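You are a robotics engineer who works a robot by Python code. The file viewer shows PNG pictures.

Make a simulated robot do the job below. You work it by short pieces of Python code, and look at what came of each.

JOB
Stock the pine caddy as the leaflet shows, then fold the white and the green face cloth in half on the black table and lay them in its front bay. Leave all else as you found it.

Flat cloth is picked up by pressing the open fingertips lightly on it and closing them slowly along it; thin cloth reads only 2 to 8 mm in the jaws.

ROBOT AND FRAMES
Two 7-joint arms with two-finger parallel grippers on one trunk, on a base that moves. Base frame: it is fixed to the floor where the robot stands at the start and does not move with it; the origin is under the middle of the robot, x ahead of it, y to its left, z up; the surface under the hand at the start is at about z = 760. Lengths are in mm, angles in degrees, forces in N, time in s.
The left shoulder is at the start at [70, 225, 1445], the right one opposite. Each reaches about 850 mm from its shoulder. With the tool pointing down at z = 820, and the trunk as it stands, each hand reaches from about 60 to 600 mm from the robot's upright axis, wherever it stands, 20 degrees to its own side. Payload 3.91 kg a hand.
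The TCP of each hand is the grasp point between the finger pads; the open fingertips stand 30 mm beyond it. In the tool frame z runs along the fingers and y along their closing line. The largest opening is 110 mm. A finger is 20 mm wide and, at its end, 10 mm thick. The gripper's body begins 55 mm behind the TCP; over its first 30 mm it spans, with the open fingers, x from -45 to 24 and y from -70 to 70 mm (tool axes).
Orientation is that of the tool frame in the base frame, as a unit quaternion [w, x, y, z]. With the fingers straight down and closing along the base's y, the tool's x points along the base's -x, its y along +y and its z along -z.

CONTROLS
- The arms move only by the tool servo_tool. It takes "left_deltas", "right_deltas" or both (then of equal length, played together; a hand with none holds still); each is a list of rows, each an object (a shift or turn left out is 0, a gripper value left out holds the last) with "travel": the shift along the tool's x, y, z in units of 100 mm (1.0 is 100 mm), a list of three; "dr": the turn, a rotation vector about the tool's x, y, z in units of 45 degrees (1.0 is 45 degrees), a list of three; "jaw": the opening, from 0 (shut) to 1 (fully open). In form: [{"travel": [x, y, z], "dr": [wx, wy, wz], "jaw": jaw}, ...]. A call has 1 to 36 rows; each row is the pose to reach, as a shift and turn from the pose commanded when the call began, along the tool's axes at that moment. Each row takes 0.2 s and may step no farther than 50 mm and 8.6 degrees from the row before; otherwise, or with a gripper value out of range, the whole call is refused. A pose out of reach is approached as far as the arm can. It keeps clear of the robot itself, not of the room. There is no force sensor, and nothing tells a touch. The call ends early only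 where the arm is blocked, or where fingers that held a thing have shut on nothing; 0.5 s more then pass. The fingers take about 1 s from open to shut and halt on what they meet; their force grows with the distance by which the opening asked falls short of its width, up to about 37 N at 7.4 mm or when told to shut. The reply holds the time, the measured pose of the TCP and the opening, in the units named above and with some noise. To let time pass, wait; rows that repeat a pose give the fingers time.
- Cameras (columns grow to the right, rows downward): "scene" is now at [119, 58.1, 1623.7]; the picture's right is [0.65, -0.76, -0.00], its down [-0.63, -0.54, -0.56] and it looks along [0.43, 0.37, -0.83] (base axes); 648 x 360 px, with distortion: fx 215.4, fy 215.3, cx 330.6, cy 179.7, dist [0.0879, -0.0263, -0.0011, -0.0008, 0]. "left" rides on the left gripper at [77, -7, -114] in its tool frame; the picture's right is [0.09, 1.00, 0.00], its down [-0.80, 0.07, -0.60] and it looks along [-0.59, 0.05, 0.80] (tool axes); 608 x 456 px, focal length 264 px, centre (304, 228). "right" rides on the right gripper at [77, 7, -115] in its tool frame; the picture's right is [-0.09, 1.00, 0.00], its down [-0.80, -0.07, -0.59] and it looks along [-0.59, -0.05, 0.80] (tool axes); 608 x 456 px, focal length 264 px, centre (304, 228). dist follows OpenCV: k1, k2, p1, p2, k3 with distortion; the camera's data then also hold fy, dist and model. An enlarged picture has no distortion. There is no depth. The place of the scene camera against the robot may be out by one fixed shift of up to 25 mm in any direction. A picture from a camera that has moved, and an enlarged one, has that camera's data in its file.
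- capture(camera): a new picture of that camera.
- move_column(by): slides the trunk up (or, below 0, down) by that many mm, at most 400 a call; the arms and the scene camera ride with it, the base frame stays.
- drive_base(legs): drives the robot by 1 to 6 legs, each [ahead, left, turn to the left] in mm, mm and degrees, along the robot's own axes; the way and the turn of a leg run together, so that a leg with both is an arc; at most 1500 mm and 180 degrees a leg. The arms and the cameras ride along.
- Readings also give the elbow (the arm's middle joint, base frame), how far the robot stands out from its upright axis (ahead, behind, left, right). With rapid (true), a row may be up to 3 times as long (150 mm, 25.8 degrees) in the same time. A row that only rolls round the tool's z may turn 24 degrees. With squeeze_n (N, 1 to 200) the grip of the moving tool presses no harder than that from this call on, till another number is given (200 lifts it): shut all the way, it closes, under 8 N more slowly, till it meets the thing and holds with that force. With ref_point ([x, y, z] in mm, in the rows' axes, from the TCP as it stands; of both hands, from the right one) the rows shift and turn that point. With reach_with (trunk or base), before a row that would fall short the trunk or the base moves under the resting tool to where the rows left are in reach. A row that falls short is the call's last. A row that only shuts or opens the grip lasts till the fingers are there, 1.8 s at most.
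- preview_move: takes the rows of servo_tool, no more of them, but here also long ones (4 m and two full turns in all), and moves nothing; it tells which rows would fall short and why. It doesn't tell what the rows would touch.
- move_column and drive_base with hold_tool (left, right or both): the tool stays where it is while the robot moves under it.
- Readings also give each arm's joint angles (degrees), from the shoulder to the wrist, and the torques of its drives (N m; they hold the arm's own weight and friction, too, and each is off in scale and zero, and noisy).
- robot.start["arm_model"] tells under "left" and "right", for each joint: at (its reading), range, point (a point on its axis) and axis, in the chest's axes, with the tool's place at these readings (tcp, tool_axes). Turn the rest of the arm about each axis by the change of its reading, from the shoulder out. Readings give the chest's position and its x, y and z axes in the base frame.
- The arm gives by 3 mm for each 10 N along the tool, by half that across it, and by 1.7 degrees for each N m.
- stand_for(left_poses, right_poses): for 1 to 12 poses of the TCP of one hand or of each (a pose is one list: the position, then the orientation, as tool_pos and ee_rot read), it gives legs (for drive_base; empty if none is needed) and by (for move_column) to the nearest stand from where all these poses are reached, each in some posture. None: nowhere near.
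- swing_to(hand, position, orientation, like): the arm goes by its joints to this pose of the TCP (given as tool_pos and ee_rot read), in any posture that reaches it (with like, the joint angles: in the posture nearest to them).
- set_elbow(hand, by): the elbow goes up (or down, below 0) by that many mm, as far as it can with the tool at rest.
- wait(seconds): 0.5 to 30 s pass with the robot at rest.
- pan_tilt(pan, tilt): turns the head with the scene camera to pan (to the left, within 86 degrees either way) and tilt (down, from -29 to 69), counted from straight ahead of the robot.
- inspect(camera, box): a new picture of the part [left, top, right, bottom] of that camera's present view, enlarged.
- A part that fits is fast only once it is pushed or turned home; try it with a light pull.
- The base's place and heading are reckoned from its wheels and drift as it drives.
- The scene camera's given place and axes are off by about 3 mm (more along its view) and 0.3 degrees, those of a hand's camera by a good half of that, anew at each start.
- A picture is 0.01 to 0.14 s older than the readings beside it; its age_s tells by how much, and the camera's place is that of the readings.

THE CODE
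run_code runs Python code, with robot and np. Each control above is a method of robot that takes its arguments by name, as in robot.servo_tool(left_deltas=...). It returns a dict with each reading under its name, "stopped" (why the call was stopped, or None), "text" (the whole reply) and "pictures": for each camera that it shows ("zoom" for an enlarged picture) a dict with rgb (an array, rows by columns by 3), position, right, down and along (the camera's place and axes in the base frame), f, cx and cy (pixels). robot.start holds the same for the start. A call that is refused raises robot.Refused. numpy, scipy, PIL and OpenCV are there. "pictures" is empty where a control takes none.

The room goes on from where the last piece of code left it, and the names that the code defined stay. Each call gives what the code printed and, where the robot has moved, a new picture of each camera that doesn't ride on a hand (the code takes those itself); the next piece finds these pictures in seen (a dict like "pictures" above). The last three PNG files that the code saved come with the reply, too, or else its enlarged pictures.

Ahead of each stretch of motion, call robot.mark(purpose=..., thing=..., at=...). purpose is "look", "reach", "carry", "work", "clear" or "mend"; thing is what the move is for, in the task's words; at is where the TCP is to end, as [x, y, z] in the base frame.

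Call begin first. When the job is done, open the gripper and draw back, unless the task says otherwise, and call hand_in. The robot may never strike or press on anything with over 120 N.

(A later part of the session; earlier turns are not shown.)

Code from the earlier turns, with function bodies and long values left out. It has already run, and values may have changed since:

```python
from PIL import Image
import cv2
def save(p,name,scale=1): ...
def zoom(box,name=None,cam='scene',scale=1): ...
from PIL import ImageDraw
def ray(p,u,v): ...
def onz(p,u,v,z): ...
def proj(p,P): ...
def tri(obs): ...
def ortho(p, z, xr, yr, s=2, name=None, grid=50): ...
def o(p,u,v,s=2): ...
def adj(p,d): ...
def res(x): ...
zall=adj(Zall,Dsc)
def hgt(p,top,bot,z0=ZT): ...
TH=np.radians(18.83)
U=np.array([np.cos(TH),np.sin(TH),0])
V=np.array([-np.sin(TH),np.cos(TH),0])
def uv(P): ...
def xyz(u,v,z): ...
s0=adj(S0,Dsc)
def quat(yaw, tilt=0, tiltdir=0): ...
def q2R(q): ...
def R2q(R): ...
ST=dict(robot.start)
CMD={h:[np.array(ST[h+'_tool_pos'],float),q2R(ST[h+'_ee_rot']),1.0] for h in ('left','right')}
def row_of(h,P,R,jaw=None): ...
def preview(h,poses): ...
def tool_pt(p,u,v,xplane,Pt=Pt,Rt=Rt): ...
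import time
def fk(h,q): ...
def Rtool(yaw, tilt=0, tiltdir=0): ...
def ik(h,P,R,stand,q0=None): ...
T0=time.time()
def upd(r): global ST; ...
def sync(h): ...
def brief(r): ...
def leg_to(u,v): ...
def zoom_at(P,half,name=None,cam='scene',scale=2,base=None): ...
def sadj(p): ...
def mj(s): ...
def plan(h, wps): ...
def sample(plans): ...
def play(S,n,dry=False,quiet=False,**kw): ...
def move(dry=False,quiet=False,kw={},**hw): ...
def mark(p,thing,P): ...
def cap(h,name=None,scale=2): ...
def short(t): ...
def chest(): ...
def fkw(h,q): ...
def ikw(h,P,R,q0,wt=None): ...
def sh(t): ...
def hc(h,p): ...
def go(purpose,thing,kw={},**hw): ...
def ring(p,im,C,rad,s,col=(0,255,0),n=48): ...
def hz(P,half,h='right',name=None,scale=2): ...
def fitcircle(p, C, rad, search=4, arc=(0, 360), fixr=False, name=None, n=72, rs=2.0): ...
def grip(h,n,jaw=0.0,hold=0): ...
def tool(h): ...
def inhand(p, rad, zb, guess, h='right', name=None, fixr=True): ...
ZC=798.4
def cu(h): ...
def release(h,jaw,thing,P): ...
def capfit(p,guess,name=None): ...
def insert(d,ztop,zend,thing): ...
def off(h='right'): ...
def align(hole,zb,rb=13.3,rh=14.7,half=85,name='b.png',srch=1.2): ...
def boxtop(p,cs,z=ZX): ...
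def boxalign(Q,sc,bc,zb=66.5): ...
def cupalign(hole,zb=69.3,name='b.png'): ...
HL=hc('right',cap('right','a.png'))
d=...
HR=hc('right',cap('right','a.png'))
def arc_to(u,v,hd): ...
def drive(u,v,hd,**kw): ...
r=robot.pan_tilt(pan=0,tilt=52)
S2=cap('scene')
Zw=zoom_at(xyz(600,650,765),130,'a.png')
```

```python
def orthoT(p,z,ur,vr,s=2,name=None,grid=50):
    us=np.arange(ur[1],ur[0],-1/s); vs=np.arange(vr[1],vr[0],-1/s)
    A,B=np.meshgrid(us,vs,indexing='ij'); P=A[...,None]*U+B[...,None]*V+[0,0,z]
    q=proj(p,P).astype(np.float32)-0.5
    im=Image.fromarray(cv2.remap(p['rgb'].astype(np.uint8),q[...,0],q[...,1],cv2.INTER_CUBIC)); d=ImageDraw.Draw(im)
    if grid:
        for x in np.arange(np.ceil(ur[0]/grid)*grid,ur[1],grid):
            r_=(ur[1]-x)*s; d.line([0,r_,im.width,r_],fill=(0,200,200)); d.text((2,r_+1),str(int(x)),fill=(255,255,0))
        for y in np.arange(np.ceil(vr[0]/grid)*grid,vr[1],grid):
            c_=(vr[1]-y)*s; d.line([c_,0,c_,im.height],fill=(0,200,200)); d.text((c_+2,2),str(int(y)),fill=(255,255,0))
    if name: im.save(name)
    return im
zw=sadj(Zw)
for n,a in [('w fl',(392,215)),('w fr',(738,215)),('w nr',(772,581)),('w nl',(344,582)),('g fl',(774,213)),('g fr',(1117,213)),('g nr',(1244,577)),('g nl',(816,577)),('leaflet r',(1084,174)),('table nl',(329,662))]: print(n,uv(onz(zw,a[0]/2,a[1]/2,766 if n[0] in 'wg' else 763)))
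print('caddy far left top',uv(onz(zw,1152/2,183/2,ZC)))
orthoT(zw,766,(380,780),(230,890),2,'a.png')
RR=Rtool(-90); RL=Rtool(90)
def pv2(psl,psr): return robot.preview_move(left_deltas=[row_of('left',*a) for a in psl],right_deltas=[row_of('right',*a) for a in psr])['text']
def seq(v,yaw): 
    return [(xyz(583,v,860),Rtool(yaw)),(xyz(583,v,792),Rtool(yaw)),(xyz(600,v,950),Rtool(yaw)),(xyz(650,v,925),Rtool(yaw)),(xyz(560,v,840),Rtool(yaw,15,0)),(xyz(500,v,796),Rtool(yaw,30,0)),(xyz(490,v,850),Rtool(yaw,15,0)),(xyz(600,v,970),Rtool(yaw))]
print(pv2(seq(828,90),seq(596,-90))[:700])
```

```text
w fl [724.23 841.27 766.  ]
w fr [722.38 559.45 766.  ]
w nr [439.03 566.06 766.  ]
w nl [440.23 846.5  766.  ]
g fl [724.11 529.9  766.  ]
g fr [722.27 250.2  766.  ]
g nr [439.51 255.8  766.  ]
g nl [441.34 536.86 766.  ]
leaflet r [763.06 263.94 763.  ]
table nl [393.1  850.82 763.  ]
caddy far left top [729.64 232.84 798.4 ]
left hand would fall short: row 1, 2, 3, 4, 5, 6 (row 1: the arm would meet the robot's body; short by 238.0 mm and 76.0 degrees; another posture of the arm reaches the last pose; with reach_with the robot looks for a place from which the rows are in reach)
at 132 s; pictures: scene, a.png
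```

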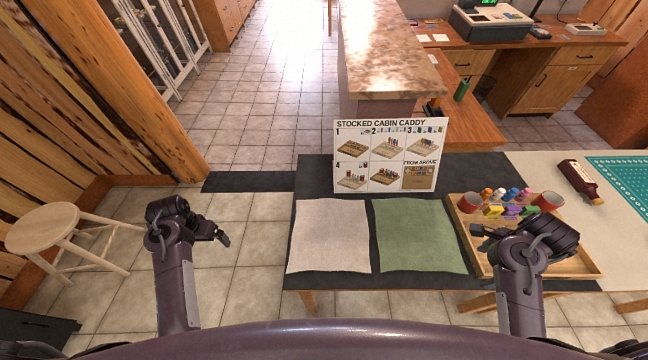

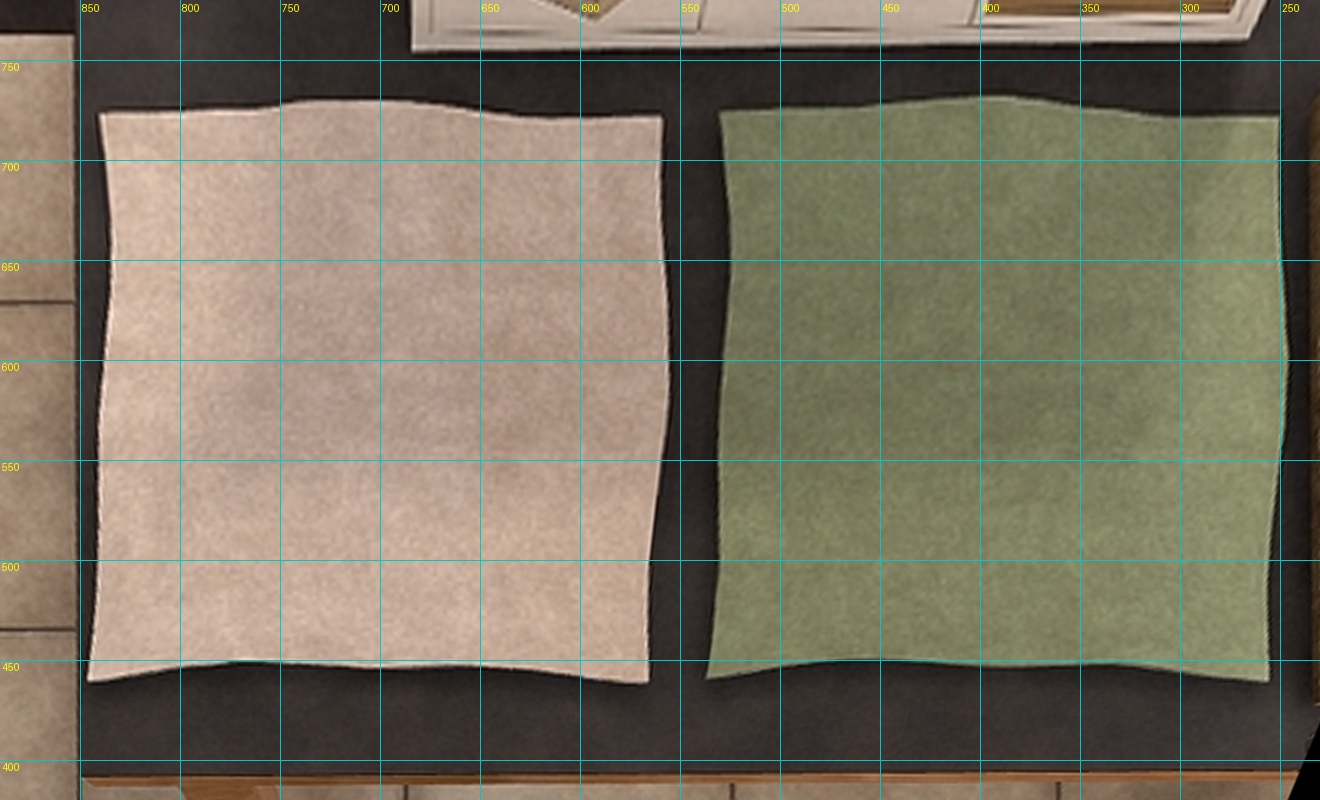

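```python
print('left -90:',pv2(seq(820,-90),seq(590,-90))[:400])
for mid in [(xyz(600,980,830),Rtool(0)),(xyz(620,1000,850),Rtool(20)),(xyz(640,950,850),Rtool(0))]:
    print('left +90 via',uv(mid[0]),pv2([mid]+seq(820,90),[(xyz(520,430,900),Rtool(-95))]+seq(590,-90))[:400])
```

```text
left -90: every row is in reach
left +90 via [600. 980. 830.] left hand would fall short: row 3 (row 3: the arm would meet the robot's body; short by 6.0 mm and 0.0 degrees; another posture of the arm reaches the last pose; with reach_with the robot looks for a place from which the rows are in reach)
left +90 via [ 620. 1000.  850.] left hand would fall short: row 2, 3 (row 2: the arm would meet the robot's body; short by 153.0 mm and 58.0 degrees; another posture of the arm reaches the last pose; with reach_with the robot looks for a place from which the rows are in reach)
left +90 via [640. 950. 850.] left hand would fall short: row 3 (row 3: the arm would meet the robot's body; short by 23.0 mm and 0.0 degrees; another posture of the arm reaches the last pose; with reach_with the robot looks for a place from which the rows are in reach)
at 132 s; pictures: scene
```

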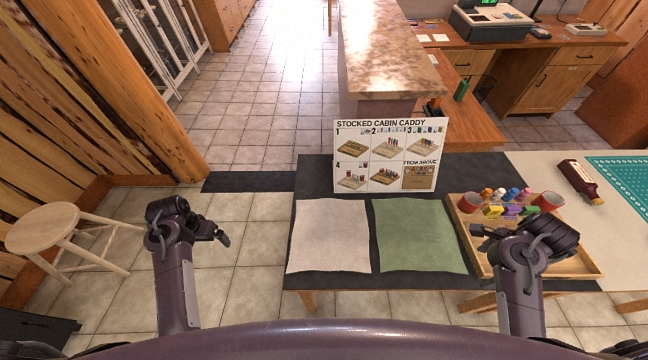

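```python
RL=Rtool(-90); RR=Rtool(-90)
r=go('reach','white face cloth',left=[dict(P=xyz(584,815,850),R=RL,jaw=0.42,T=3.4)],right=[dict(P=xyz(584,583,850),R=RR,jaw=0.42,T=3.4)])
if r:
    CL=hc('left',cap('left','a.png')); CR=hc('right',cap('right','b.png'))
```

```text
left t 136.5 rows 18 at [583.44 814.27 850.4 ] err [-0.56 -0.73  0.4 ] rot [-0.03 -0.16 -0.12] open 47.1 q [  8.  -4. -10.  86. -31. -95. -49.] chest z 1324.8
right t 136.5 rows 18 at [584.36 580.56 849.  ] err [ 0.36 -2.44 -1.  ] rot [-0.13  0.19 -0.12] open 45.8 q [  8.   0. -22.  87.  34. -96.  77.] chest z 1324.8
at 136 s; pictures: scene, a.png, b.png
```

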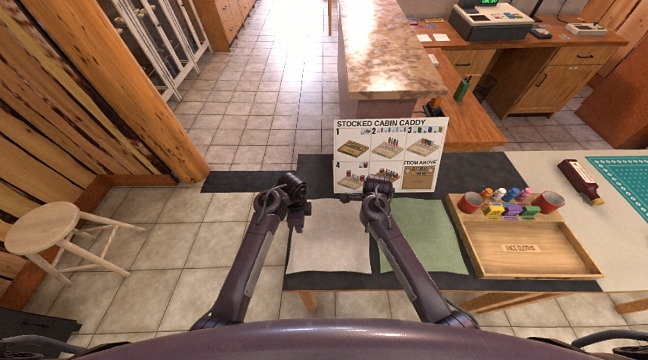

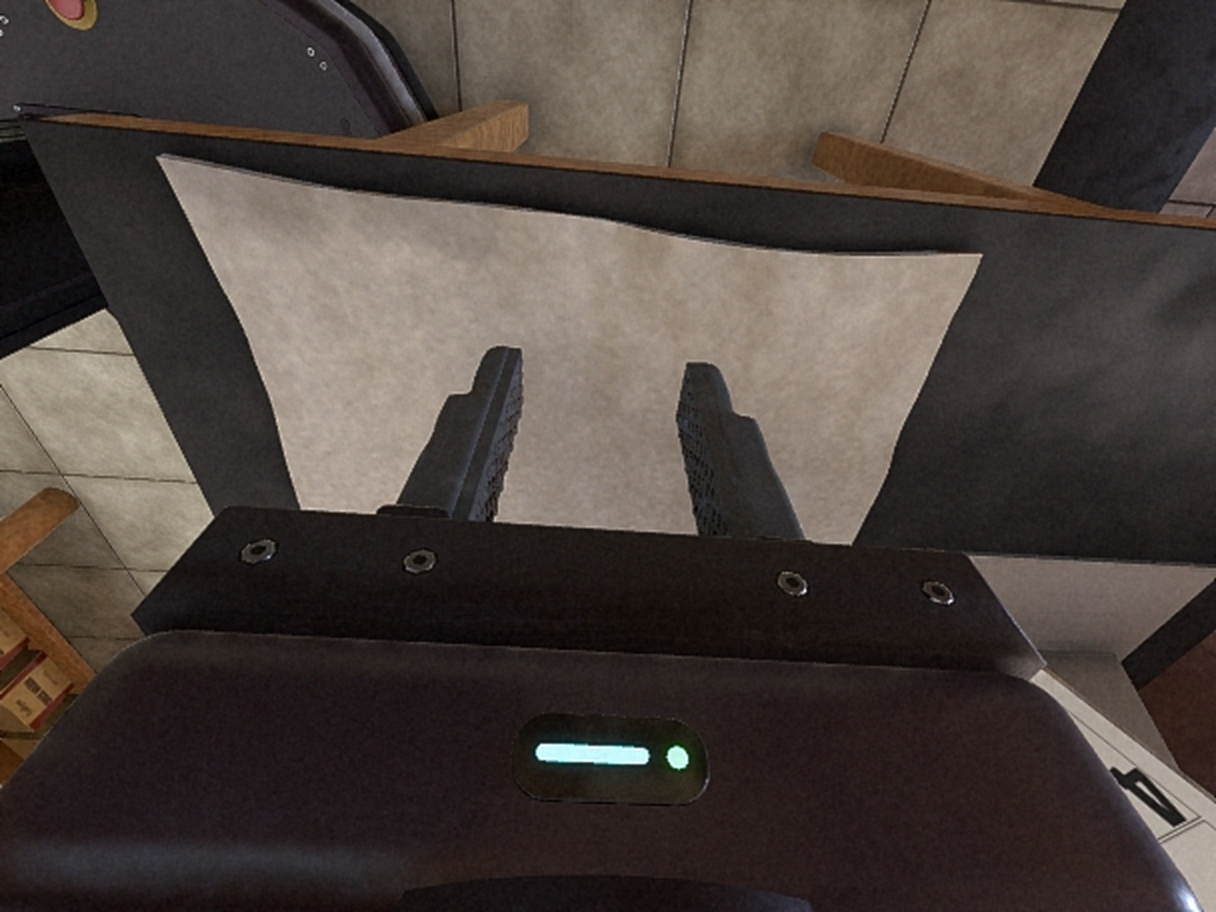

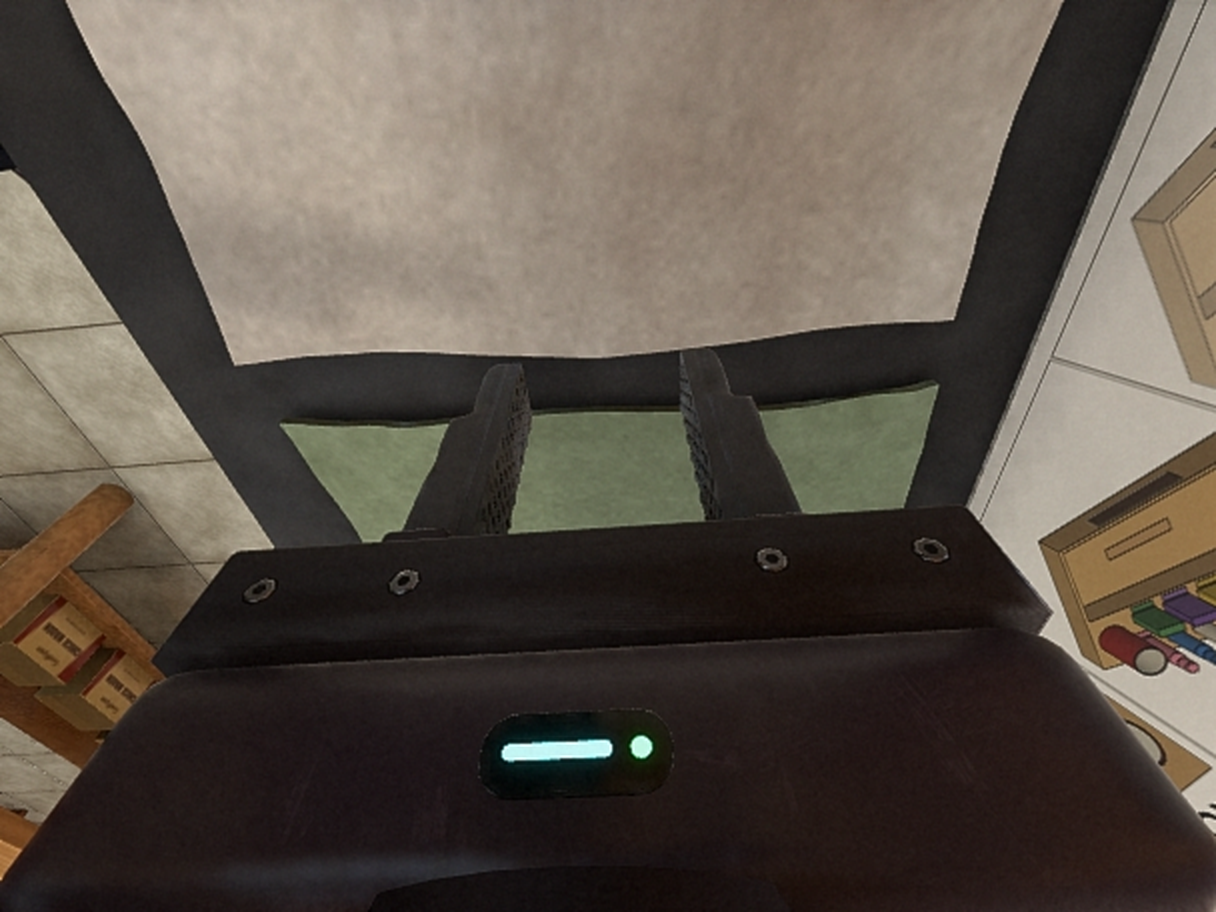

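```python
for z in (764,766,768):
    a=[uv(onz(CL,x/2,y/2,z)) for x,y in [(157,157),(981,256),(600,222),(272,405),(895,445)]]
    b=[uv(onz(CR,x/2,y/2,z)) for x,y in [(234,365),(956,319),(600,358),(185,230),(985,200)]]
    print(z,'L',np.array(a)[:,:2].ravel(),np.linalg.norm(a[0]-a[1]).round(1)); print(z,'R',np.array(b)[:,:2].ravel(),np.linalg.norm(b[0]-b[1]).round(1))
print('green',uv(onz(CR,280/2,424/2,766)),uv(onz(CR,939/2,385/2,766)))
z=hz(xyz(560,845,765),60,'left','a.png')
print(ST['left_joint torques'],ST['right_joint torques'])
```

```text
764 L [436.27 853.16 721.6  845.91 582.48 845.64 446.28 759.33 724.8  761.59] 285.4
764 R [429.99 571.65 720.09 565.54 580.75 561.35 439.79 623.63 717.14 608.29] 290.2
766 L [437.74 853.53 720.18 846.36 582.46 846.09 447.65 760.65 723.34 762.89] 282.5
766 R [431.65 572.52 718.8  566.48 580.88 562.32 441.35 623.97 715.88 608.78] 287.2
768 L [439.21 853.89 718.76 846.8  582.45 846.53 449.02 761.97 721.89 764.19] 279.6
768 R [433.32 573.39 717.5  567.41 581.01 563.3  442.92 624.31 714.62 609.28] 284.3
green [437.13 543.16 766.  ] [720.41 537.47 766.  ]
[7.13, -5.28, -0.52, 12.14, 0.04, -0.12, -0.02] [10.41, -2.63, 0.1, 8.08, -0.01, -0.08, -0.03]
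at 136 s; pictures: a.png
```

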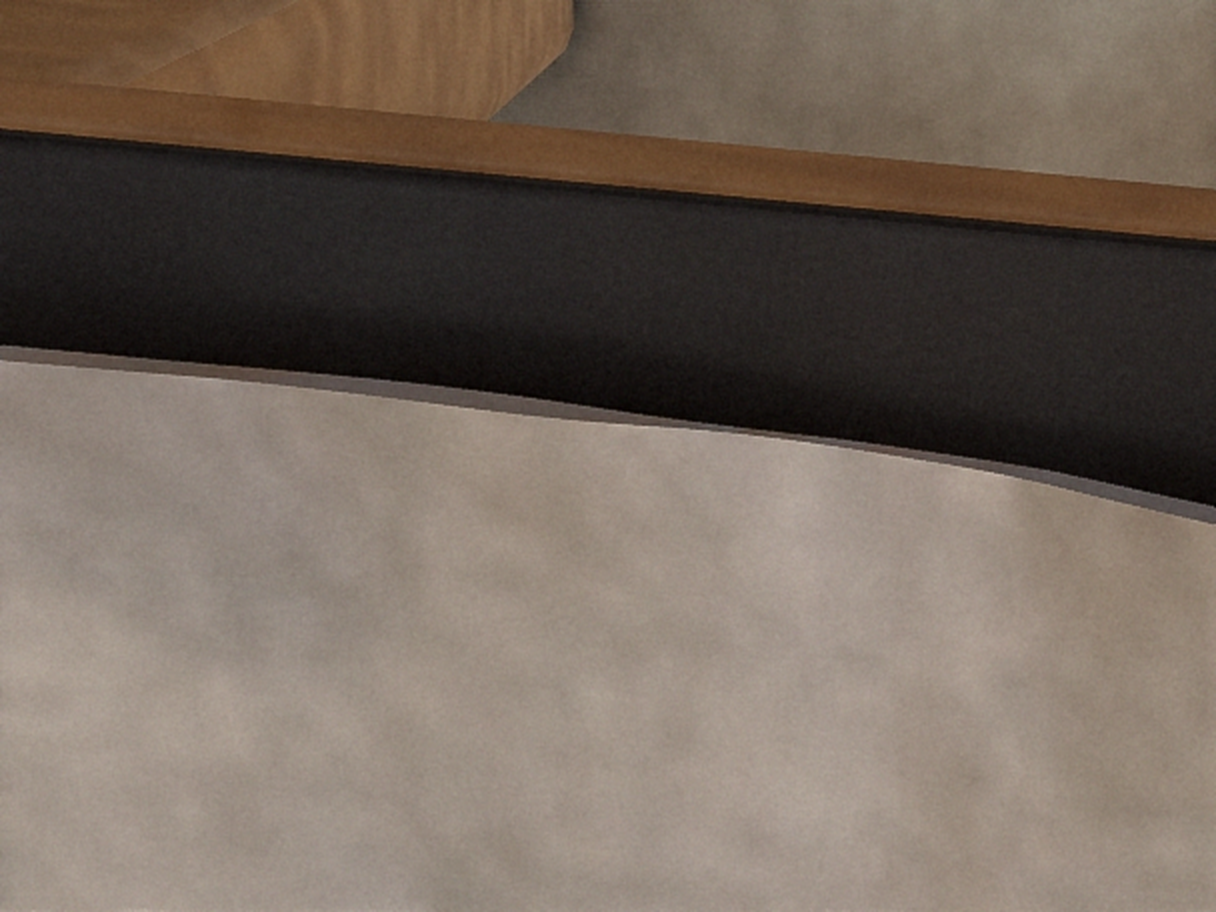

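```python
def off3(h): return CMD[h][0]-np.array(ST[h+'_tool_pos'])
oL,oR=off3('left'),off3('right')
PL=xyz(580.5,820,0); PR=xyz(578.5,588.5,0)
r=go('reach','white face cloth',left=[dict(P=PL+[0,0,800]+oL,T=0.8),dict(P=PL+[0,0,791]+oL,T=0.7,ov=0.2)],right=[dict(P=PR+[0,0,800]+oR,T=0.8),dict(P=PR+[0,0,791]+oR,T=0.7,ov=0.2)])
print(ST['left_joint torques'],ST['right_joint torques'])
a=hz(np.array(ST['left_tool_pos'])+[0,0,-25],100,'left','a.png'); b=hz(np.array(ST['right_tool_pos'])+[0,0,-25],100,'right','b.png')
```

```text
left t 138.2 rows 7 at [580.67 820.07 793.7 ] err [-0.4  -0.66  3.1 ] rot [-0.03 -0.16 -0.12] open 47.1 q [  9.   0. -14.  77. -29. -85. -48.] chest z 1325.1
right t 138.2 rows 7 at [578.66 589.27 794.2 ] err [ 0.52 -1.67  2.2 ] rot [-0.16  0.03 -0.12] open 45.8 q [  7.  -5. -18.  78.  33. -85.  76.] chest z 1325.1
[6.5, -3.27, 0.0, 9.4, 0.08, 0.07, -0.03] [8.02, -3.72, -0.81, 5.84, -0.14, -0.1, 0.01]
at 138 s; pictures: scene, a.png, b.png
```

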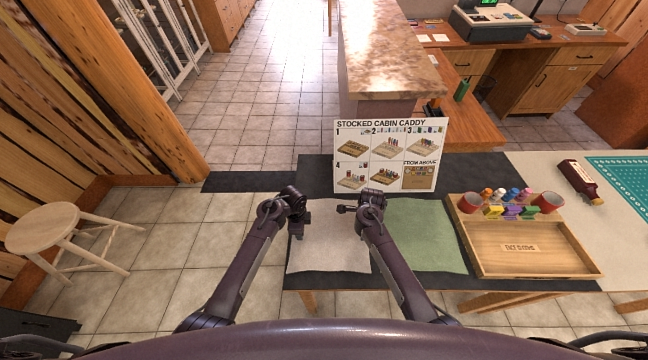

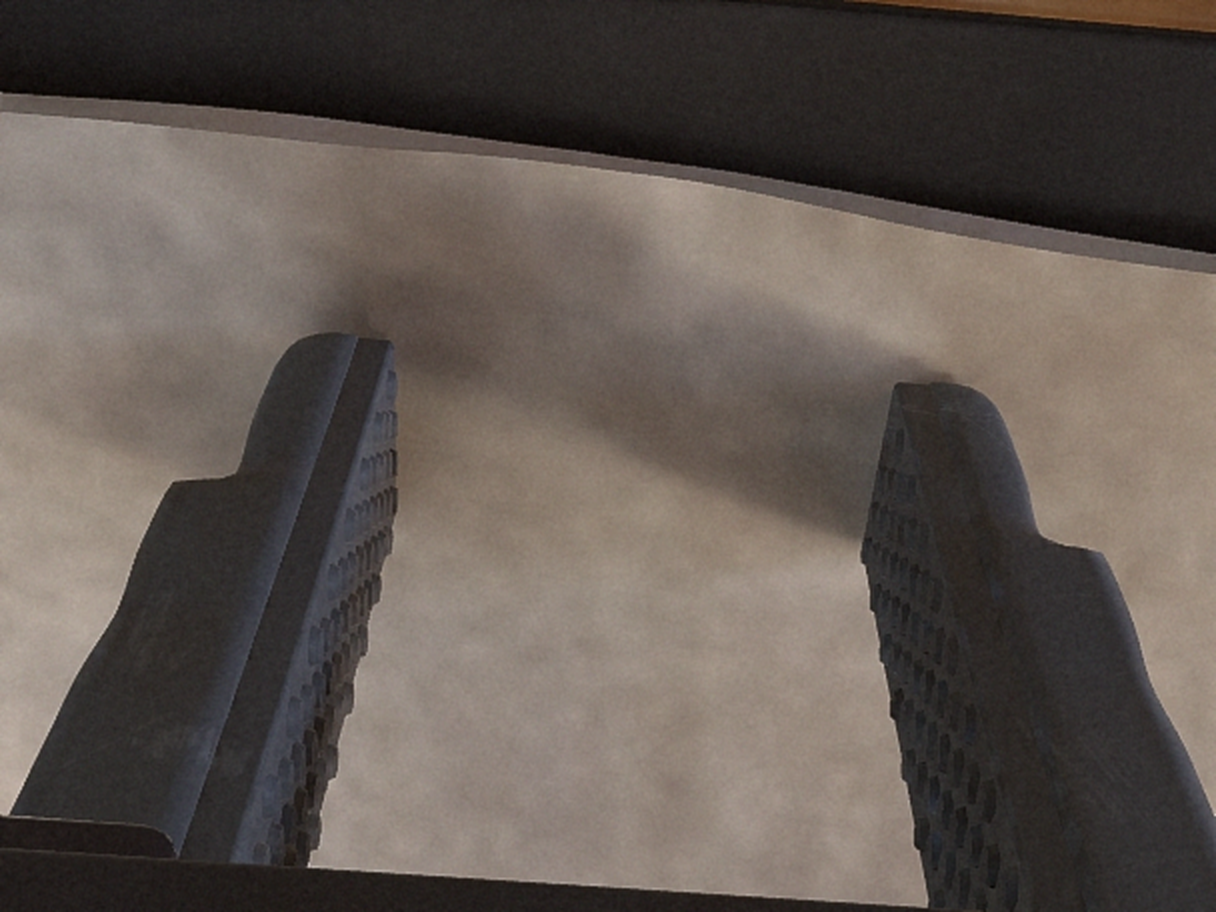

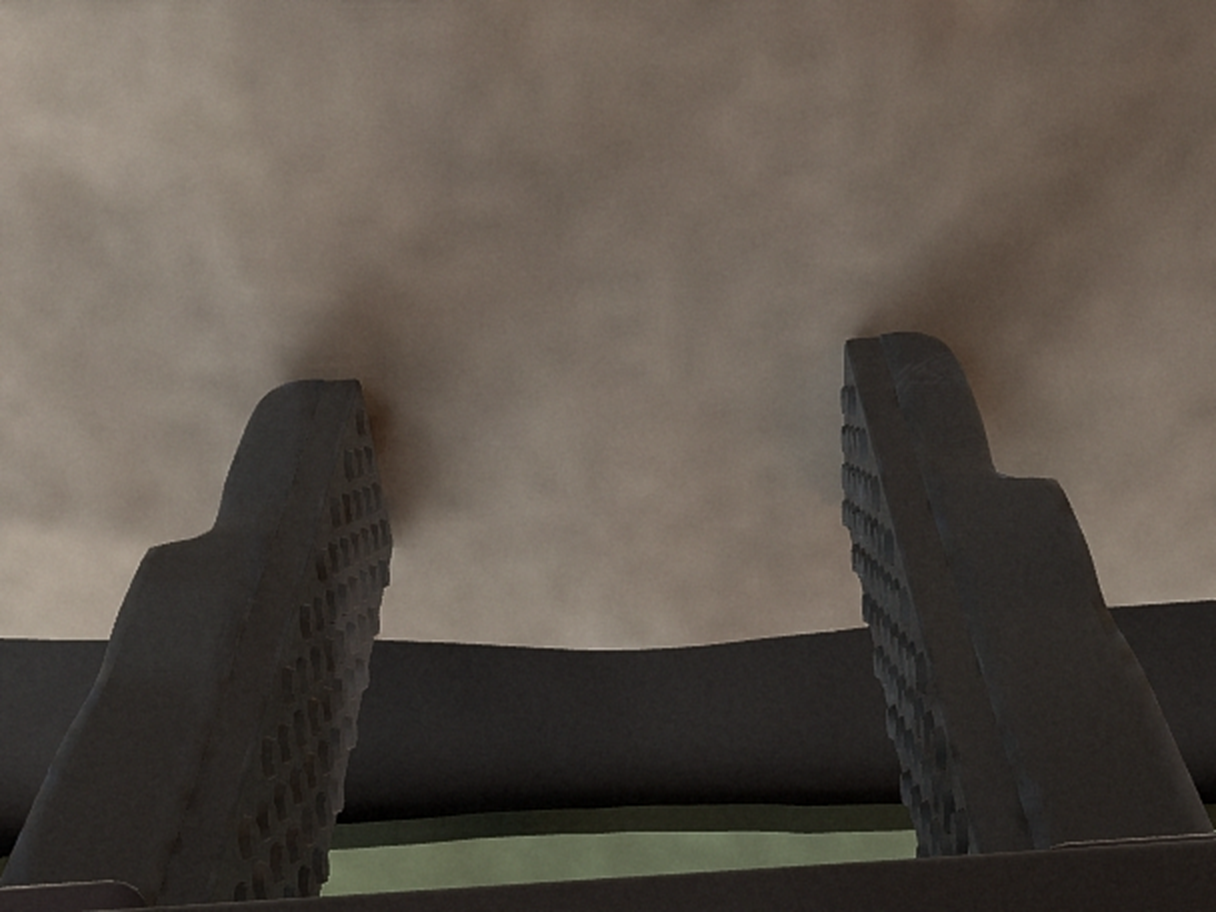

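```python
def pinch(j0,n=9,hands=('left','right'),shift=None,sq=30):
    S={}
    for h in hands:
        P,R,_=CMD[h]; s=[]
        for i in range(n+2):
            f=min(1,(i+1)/n); s.append((P+(f*shift[h] if shift else 0),R,j0*(1-f)))
        S[h]=s
    return play(S,n+2,squeeze_n=sq)
mark('work','white face cloth',CMD['right'][0])
r=pinch(0.42)
a=hc('left',cap('left','a.png')); b=hz(np.array(ST['right_tool_pos'])+[0,0,-25],130,'right','b.png')
Zw=zoom_at(xyz(580,705,775),75,'c.png')
```

```text
!! time_s: 140.7
left_tool_pos: [285.4, 963.5, 794.5]
left_ee_rot: [0.0, 0.584, 0.812, 0.002]
left_opening: 29.9
left_joint angles: [9.1, 0.4, -13.7, 77.3, -29.1, -85.1, -47.8]
left_joint torques: [6.99, -3.05, -0.29, 10.49, 0.1, 0.06, 0.05]
left_elbow: [-68.0, 963.0, 1032.0]
right_tool_pos: [357.4, 744.6, 794.8]
right_ee_rot: [0.001, 0.582, 0.813, -0.001]
right_opening: 29.6
right_joint angles: [6.8, -4.7, -17.9, 78.3, 32.9, -85.3, 75.8]
right_joint torques: [9.12, -3.3, -1.19, 7.32, -0.01, -0.14, 0.03]
right_elbow: [56.0, 565.0, 1031.0]
left joints allow a turn about the tool's z of: [240.0, -150.0]
right joints allow a turn about the tool's z of: [30.0, -360.0]
trunk travel left (down, up): [-820.0, 120.0]
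robot x, y, heading: [-125.0, 709.7, 18.9]
stands out: [530.0, 260.0, 280.0, 280.0]
chest position: [-121.1, 709.8, 1324.7]
chest axes: [[0.9456, 0.3253, -0.0028], [-0.3253, 0.9456, -0.0001], [0.0027, 0.001, 1.0]]
head pan, tilt: [0.0, 52.1]
stopped in row 3 (right hand): the held thing left the tool; the commanded pose is now the measured one
left t 140.7 rows 11 at [581.11 819.82 794.5 ] err [0. 0. 0.] rot [0. 0. 0.] open 29.9 q [  9.   0. -14.  77. -29. -85. -48.] chest z 1324.7
right t 140.7 rows 11 at [578.6  589.39 794.8 ] err [0. 0. 0.] rot [0. 0. 0.] open 29.6 q [  7.  -5. -18.  78.  33. -85.  76.] chest z 1324.7
at 141 s; pictures: scene, a.png, b.png, c.png
```

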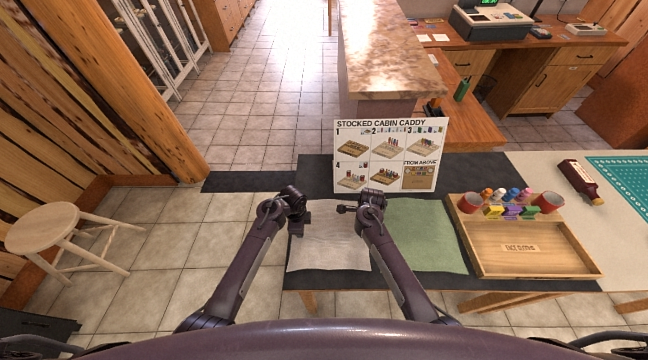

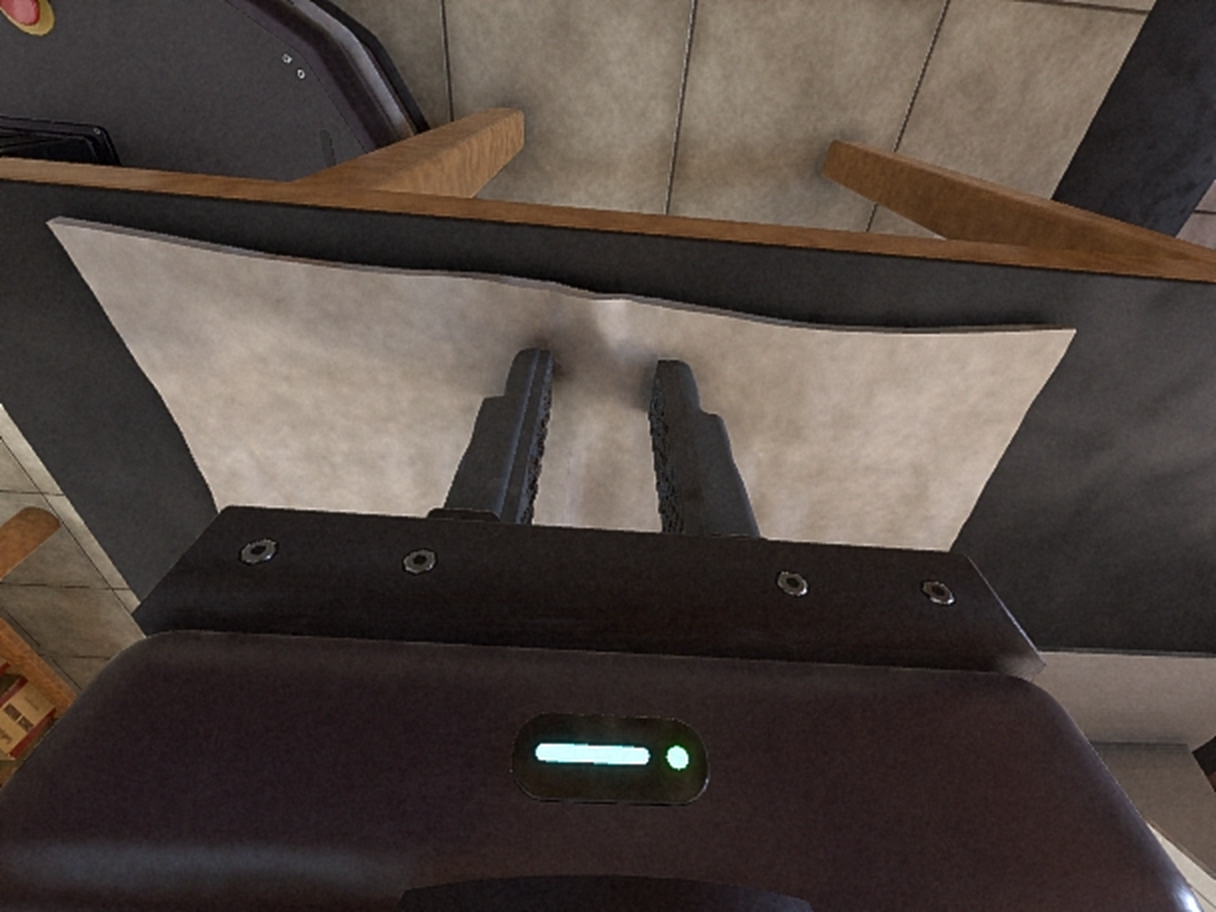

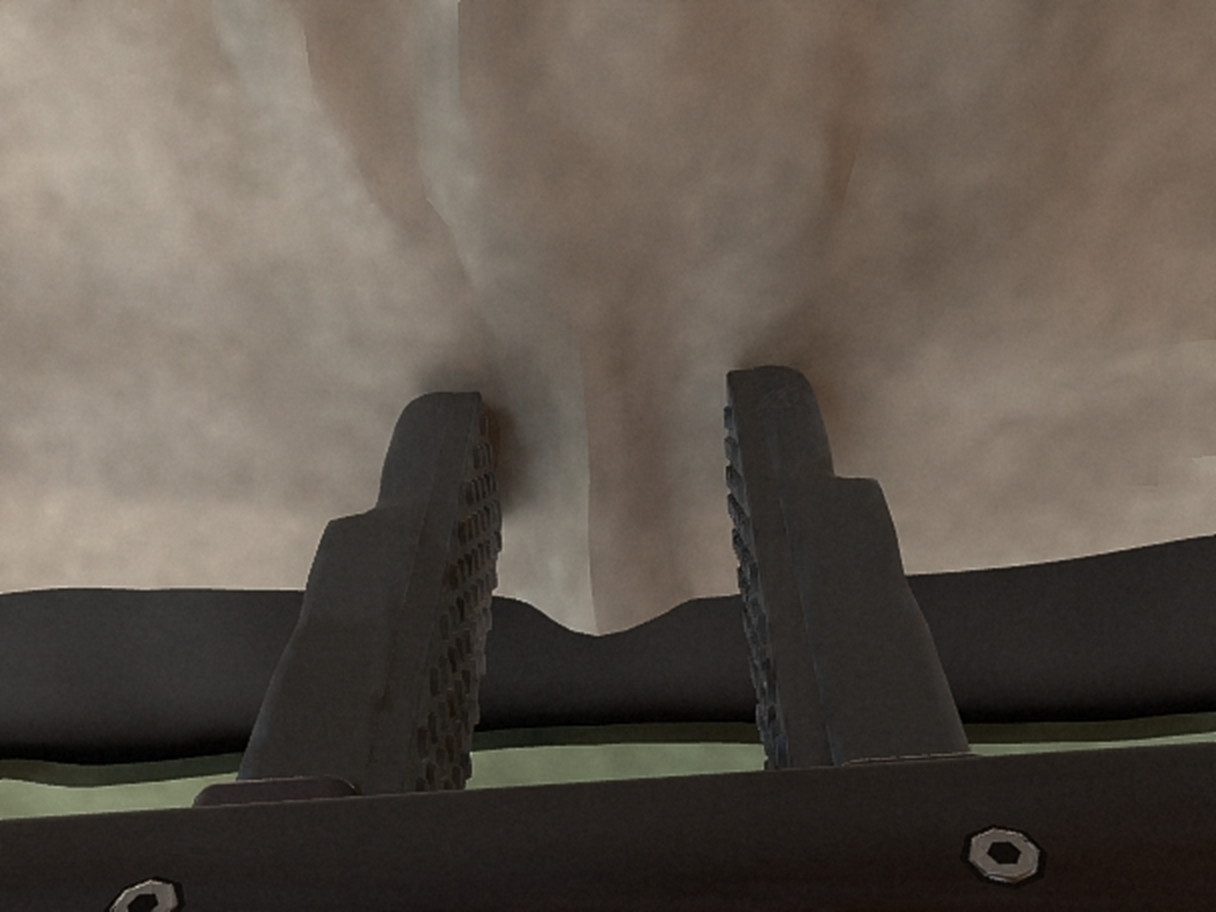

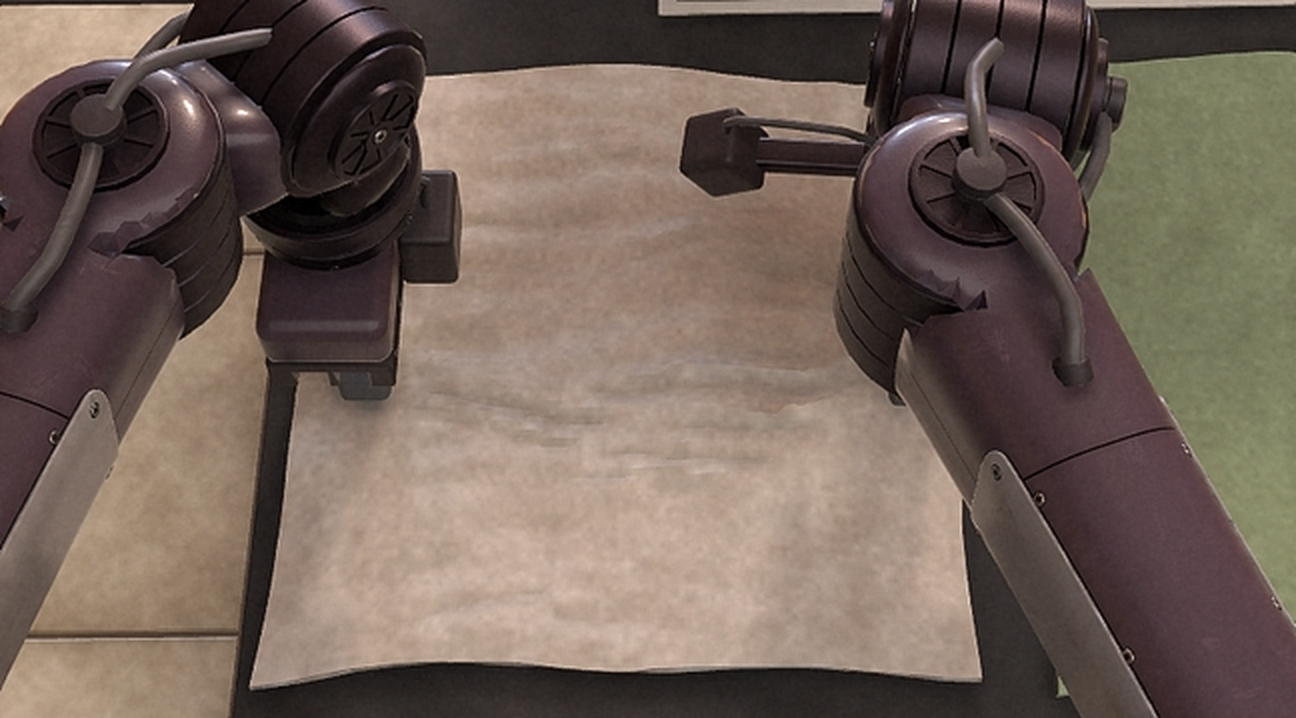

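```python
def pinch(j0,n=6,dz=0,hands=('left','right'),sq=30,shift=None):
    S={}
    for h in hands:
        P,R,_=CMD[h]; s=[]
        for i in range(n+2):
            f=min(1,(i+1)/n); s.append((P+[0,0,dz]+(f*shift if shift is not None else 0),R,j0*(1-f)))
        S[h]=s
    return play(S,n+2,squeeze_n=sq)
mark('work','white face cloth',CMD['right'][0])
r=pinch(0.27,5,-2.5)
a=hz(np.array(ST['left_tool_pos'])+[0,0,-25],130,'left','a.png'); b=hz(np.array(ST['right_tool_pos'])+[0,0,-25],130,'right','b.png')
Zw=zoom_at(xyz(580,705,775),75,'c.png')
```

```text
left t 142.9 rows 7 at [580.73 819.63 793.4 ] err [-0.38 -0.19  1.4 ] rot [-0.19 -0.13 -0.  ] open 4.4 q [  9.   0. -14.  77. -29. -85. -48.] chest z 1324.9
right t 142.9 rows 7 at [578.03 589.59 794.1 ] err [-0.57  0.19  1.8 ] rot [0.19 0.13 0.16] open 4.4 q [  7.  -5. -18.  78.  33. -85.  75.] chest z 1324.9
at 143 s; pictures: scene, a.png, b.png, c.png
```

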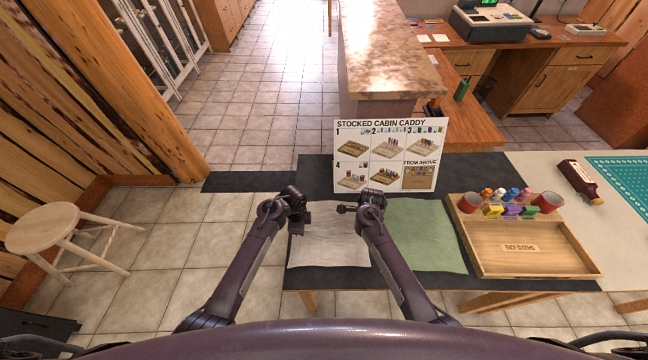

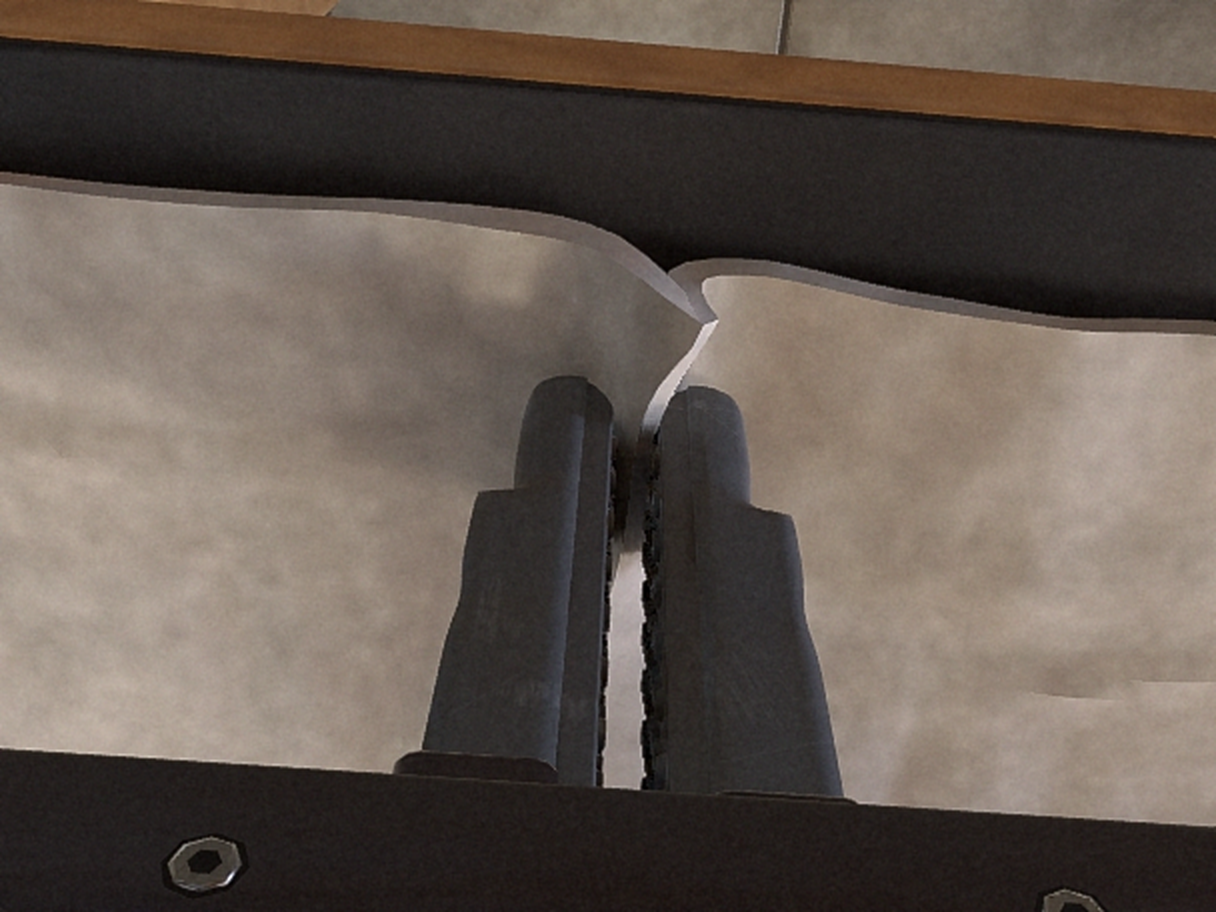

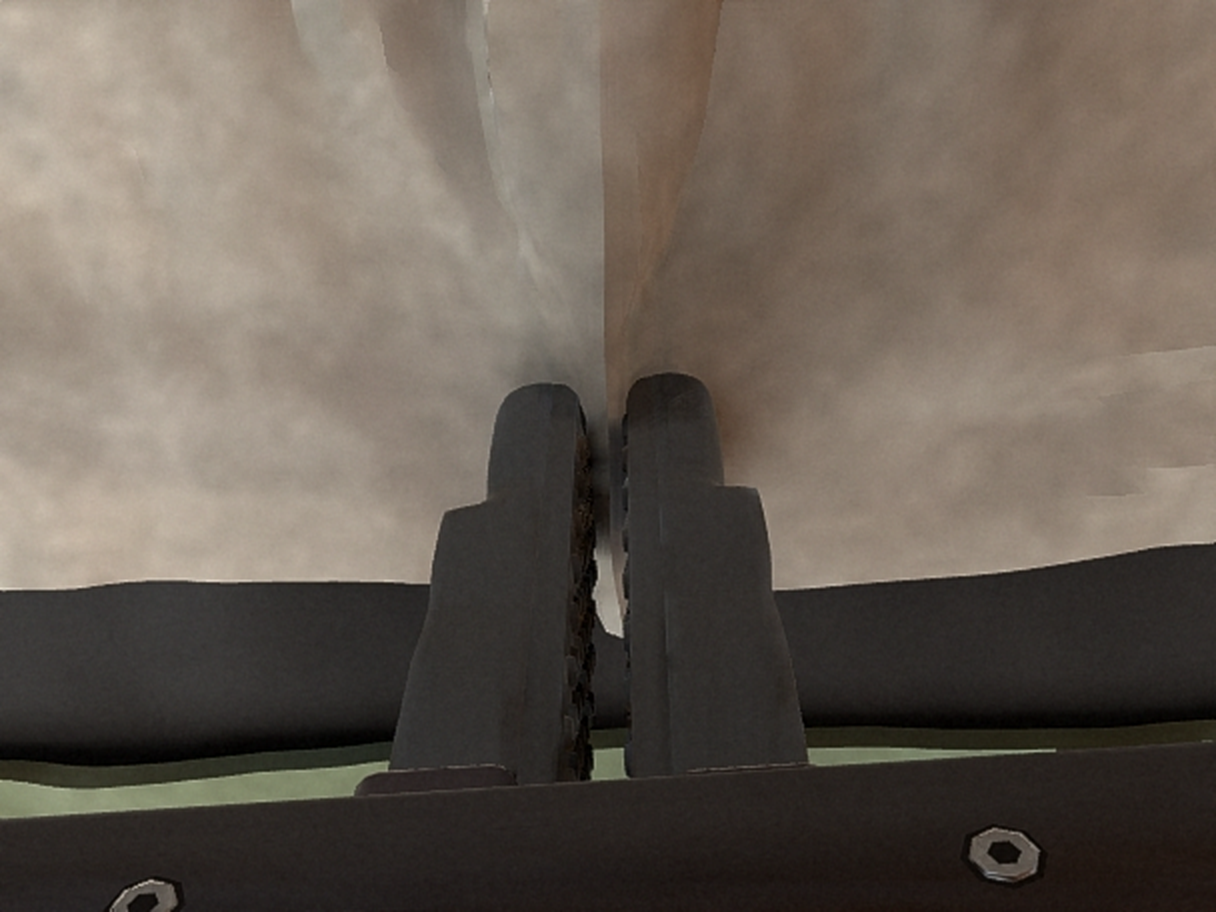

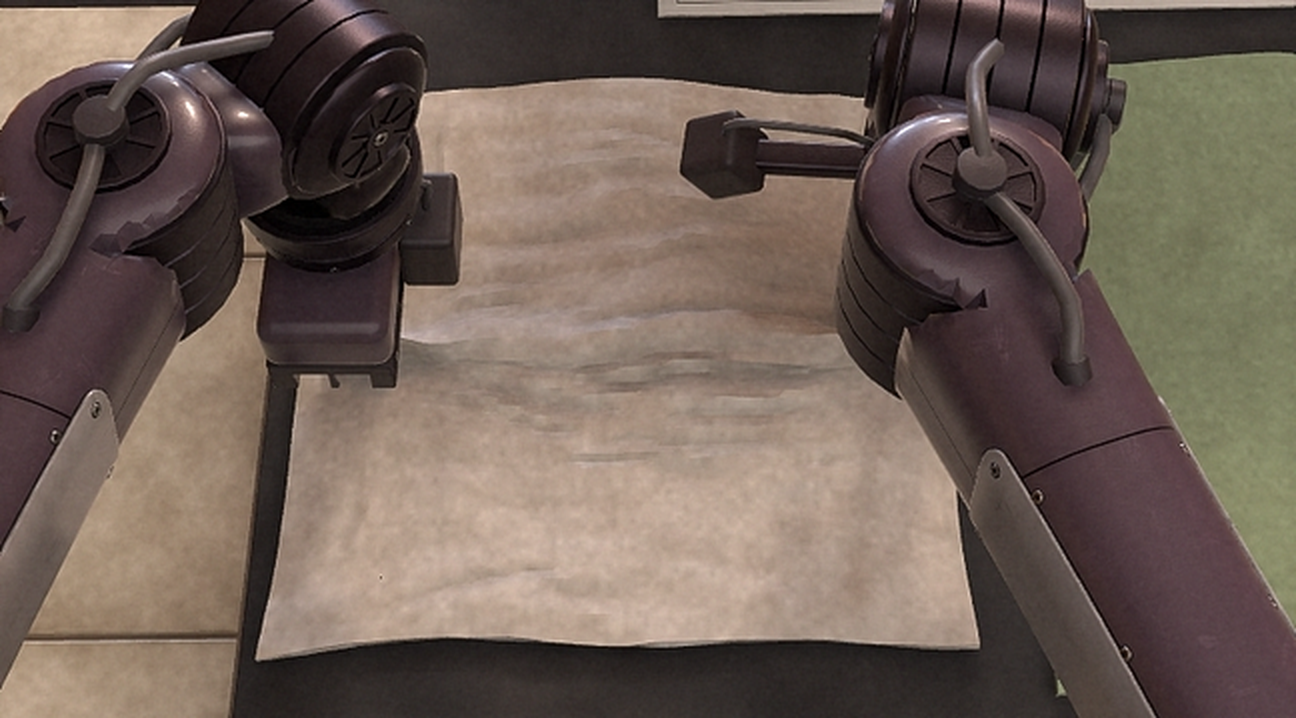

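```python
PL=CMD['left'][0]*[1,1,0]; PR=CMD['right'][0]*[1,1,0]
def both(ws,spread=0):
    # ws: du, z, tilt, T, ov [, jaw]
    out={}
    for h,P,sg in (('left',PL,1),('right',PR,-1)):
        L=[]
        for w in ws:
            d=dict(P=P+U*w['du']+V*(sg*w.get('sp',spread)+w.get('dv',0))+[0,0,w['z']],R=Rtool(-90+YAW,w.get('tilt',0),YAW),T=w['T'],ov=w.get('ov',0.3))
            if 'jaw' in w: d['jaw']=w['jaw']
            L.append(d)
        out[h]=L
    return out
YAW=0
r=go('work','white face cloth',**both([dict(du=0,z=945,T=2.4),dict(du=55,z=945,T=1.3,ov=0.9)],spread=1))
Zw=zoom_at(xyz(620,705,840),85,'c.png')
a=hc('left',cap('left','a.png')); b=hc('right',cap('right','b.png'))
```

```text
left t 146.0 rows 14 at [636.45 820.38 944.4 ] err [ 0.35 -0.43 -0.6 ] rot [-0.12 -0.23  0.13] open 4.2 q [  18.   -8.   -7.   88.  -18. -107.  -63.] chest z 1324.9
right t 146.0 rows 14 at [633.55 587.88 944.7 ] err [-0.05 -0.52 -0.3 ] rot [-0.03 -0.16  0.13] open 4.4 q [  21.    2.  -25.   88.   34. -109.   80.] chest z 1324.9
at 147 s; pictures: scene, c.png, a.png, b.png
```

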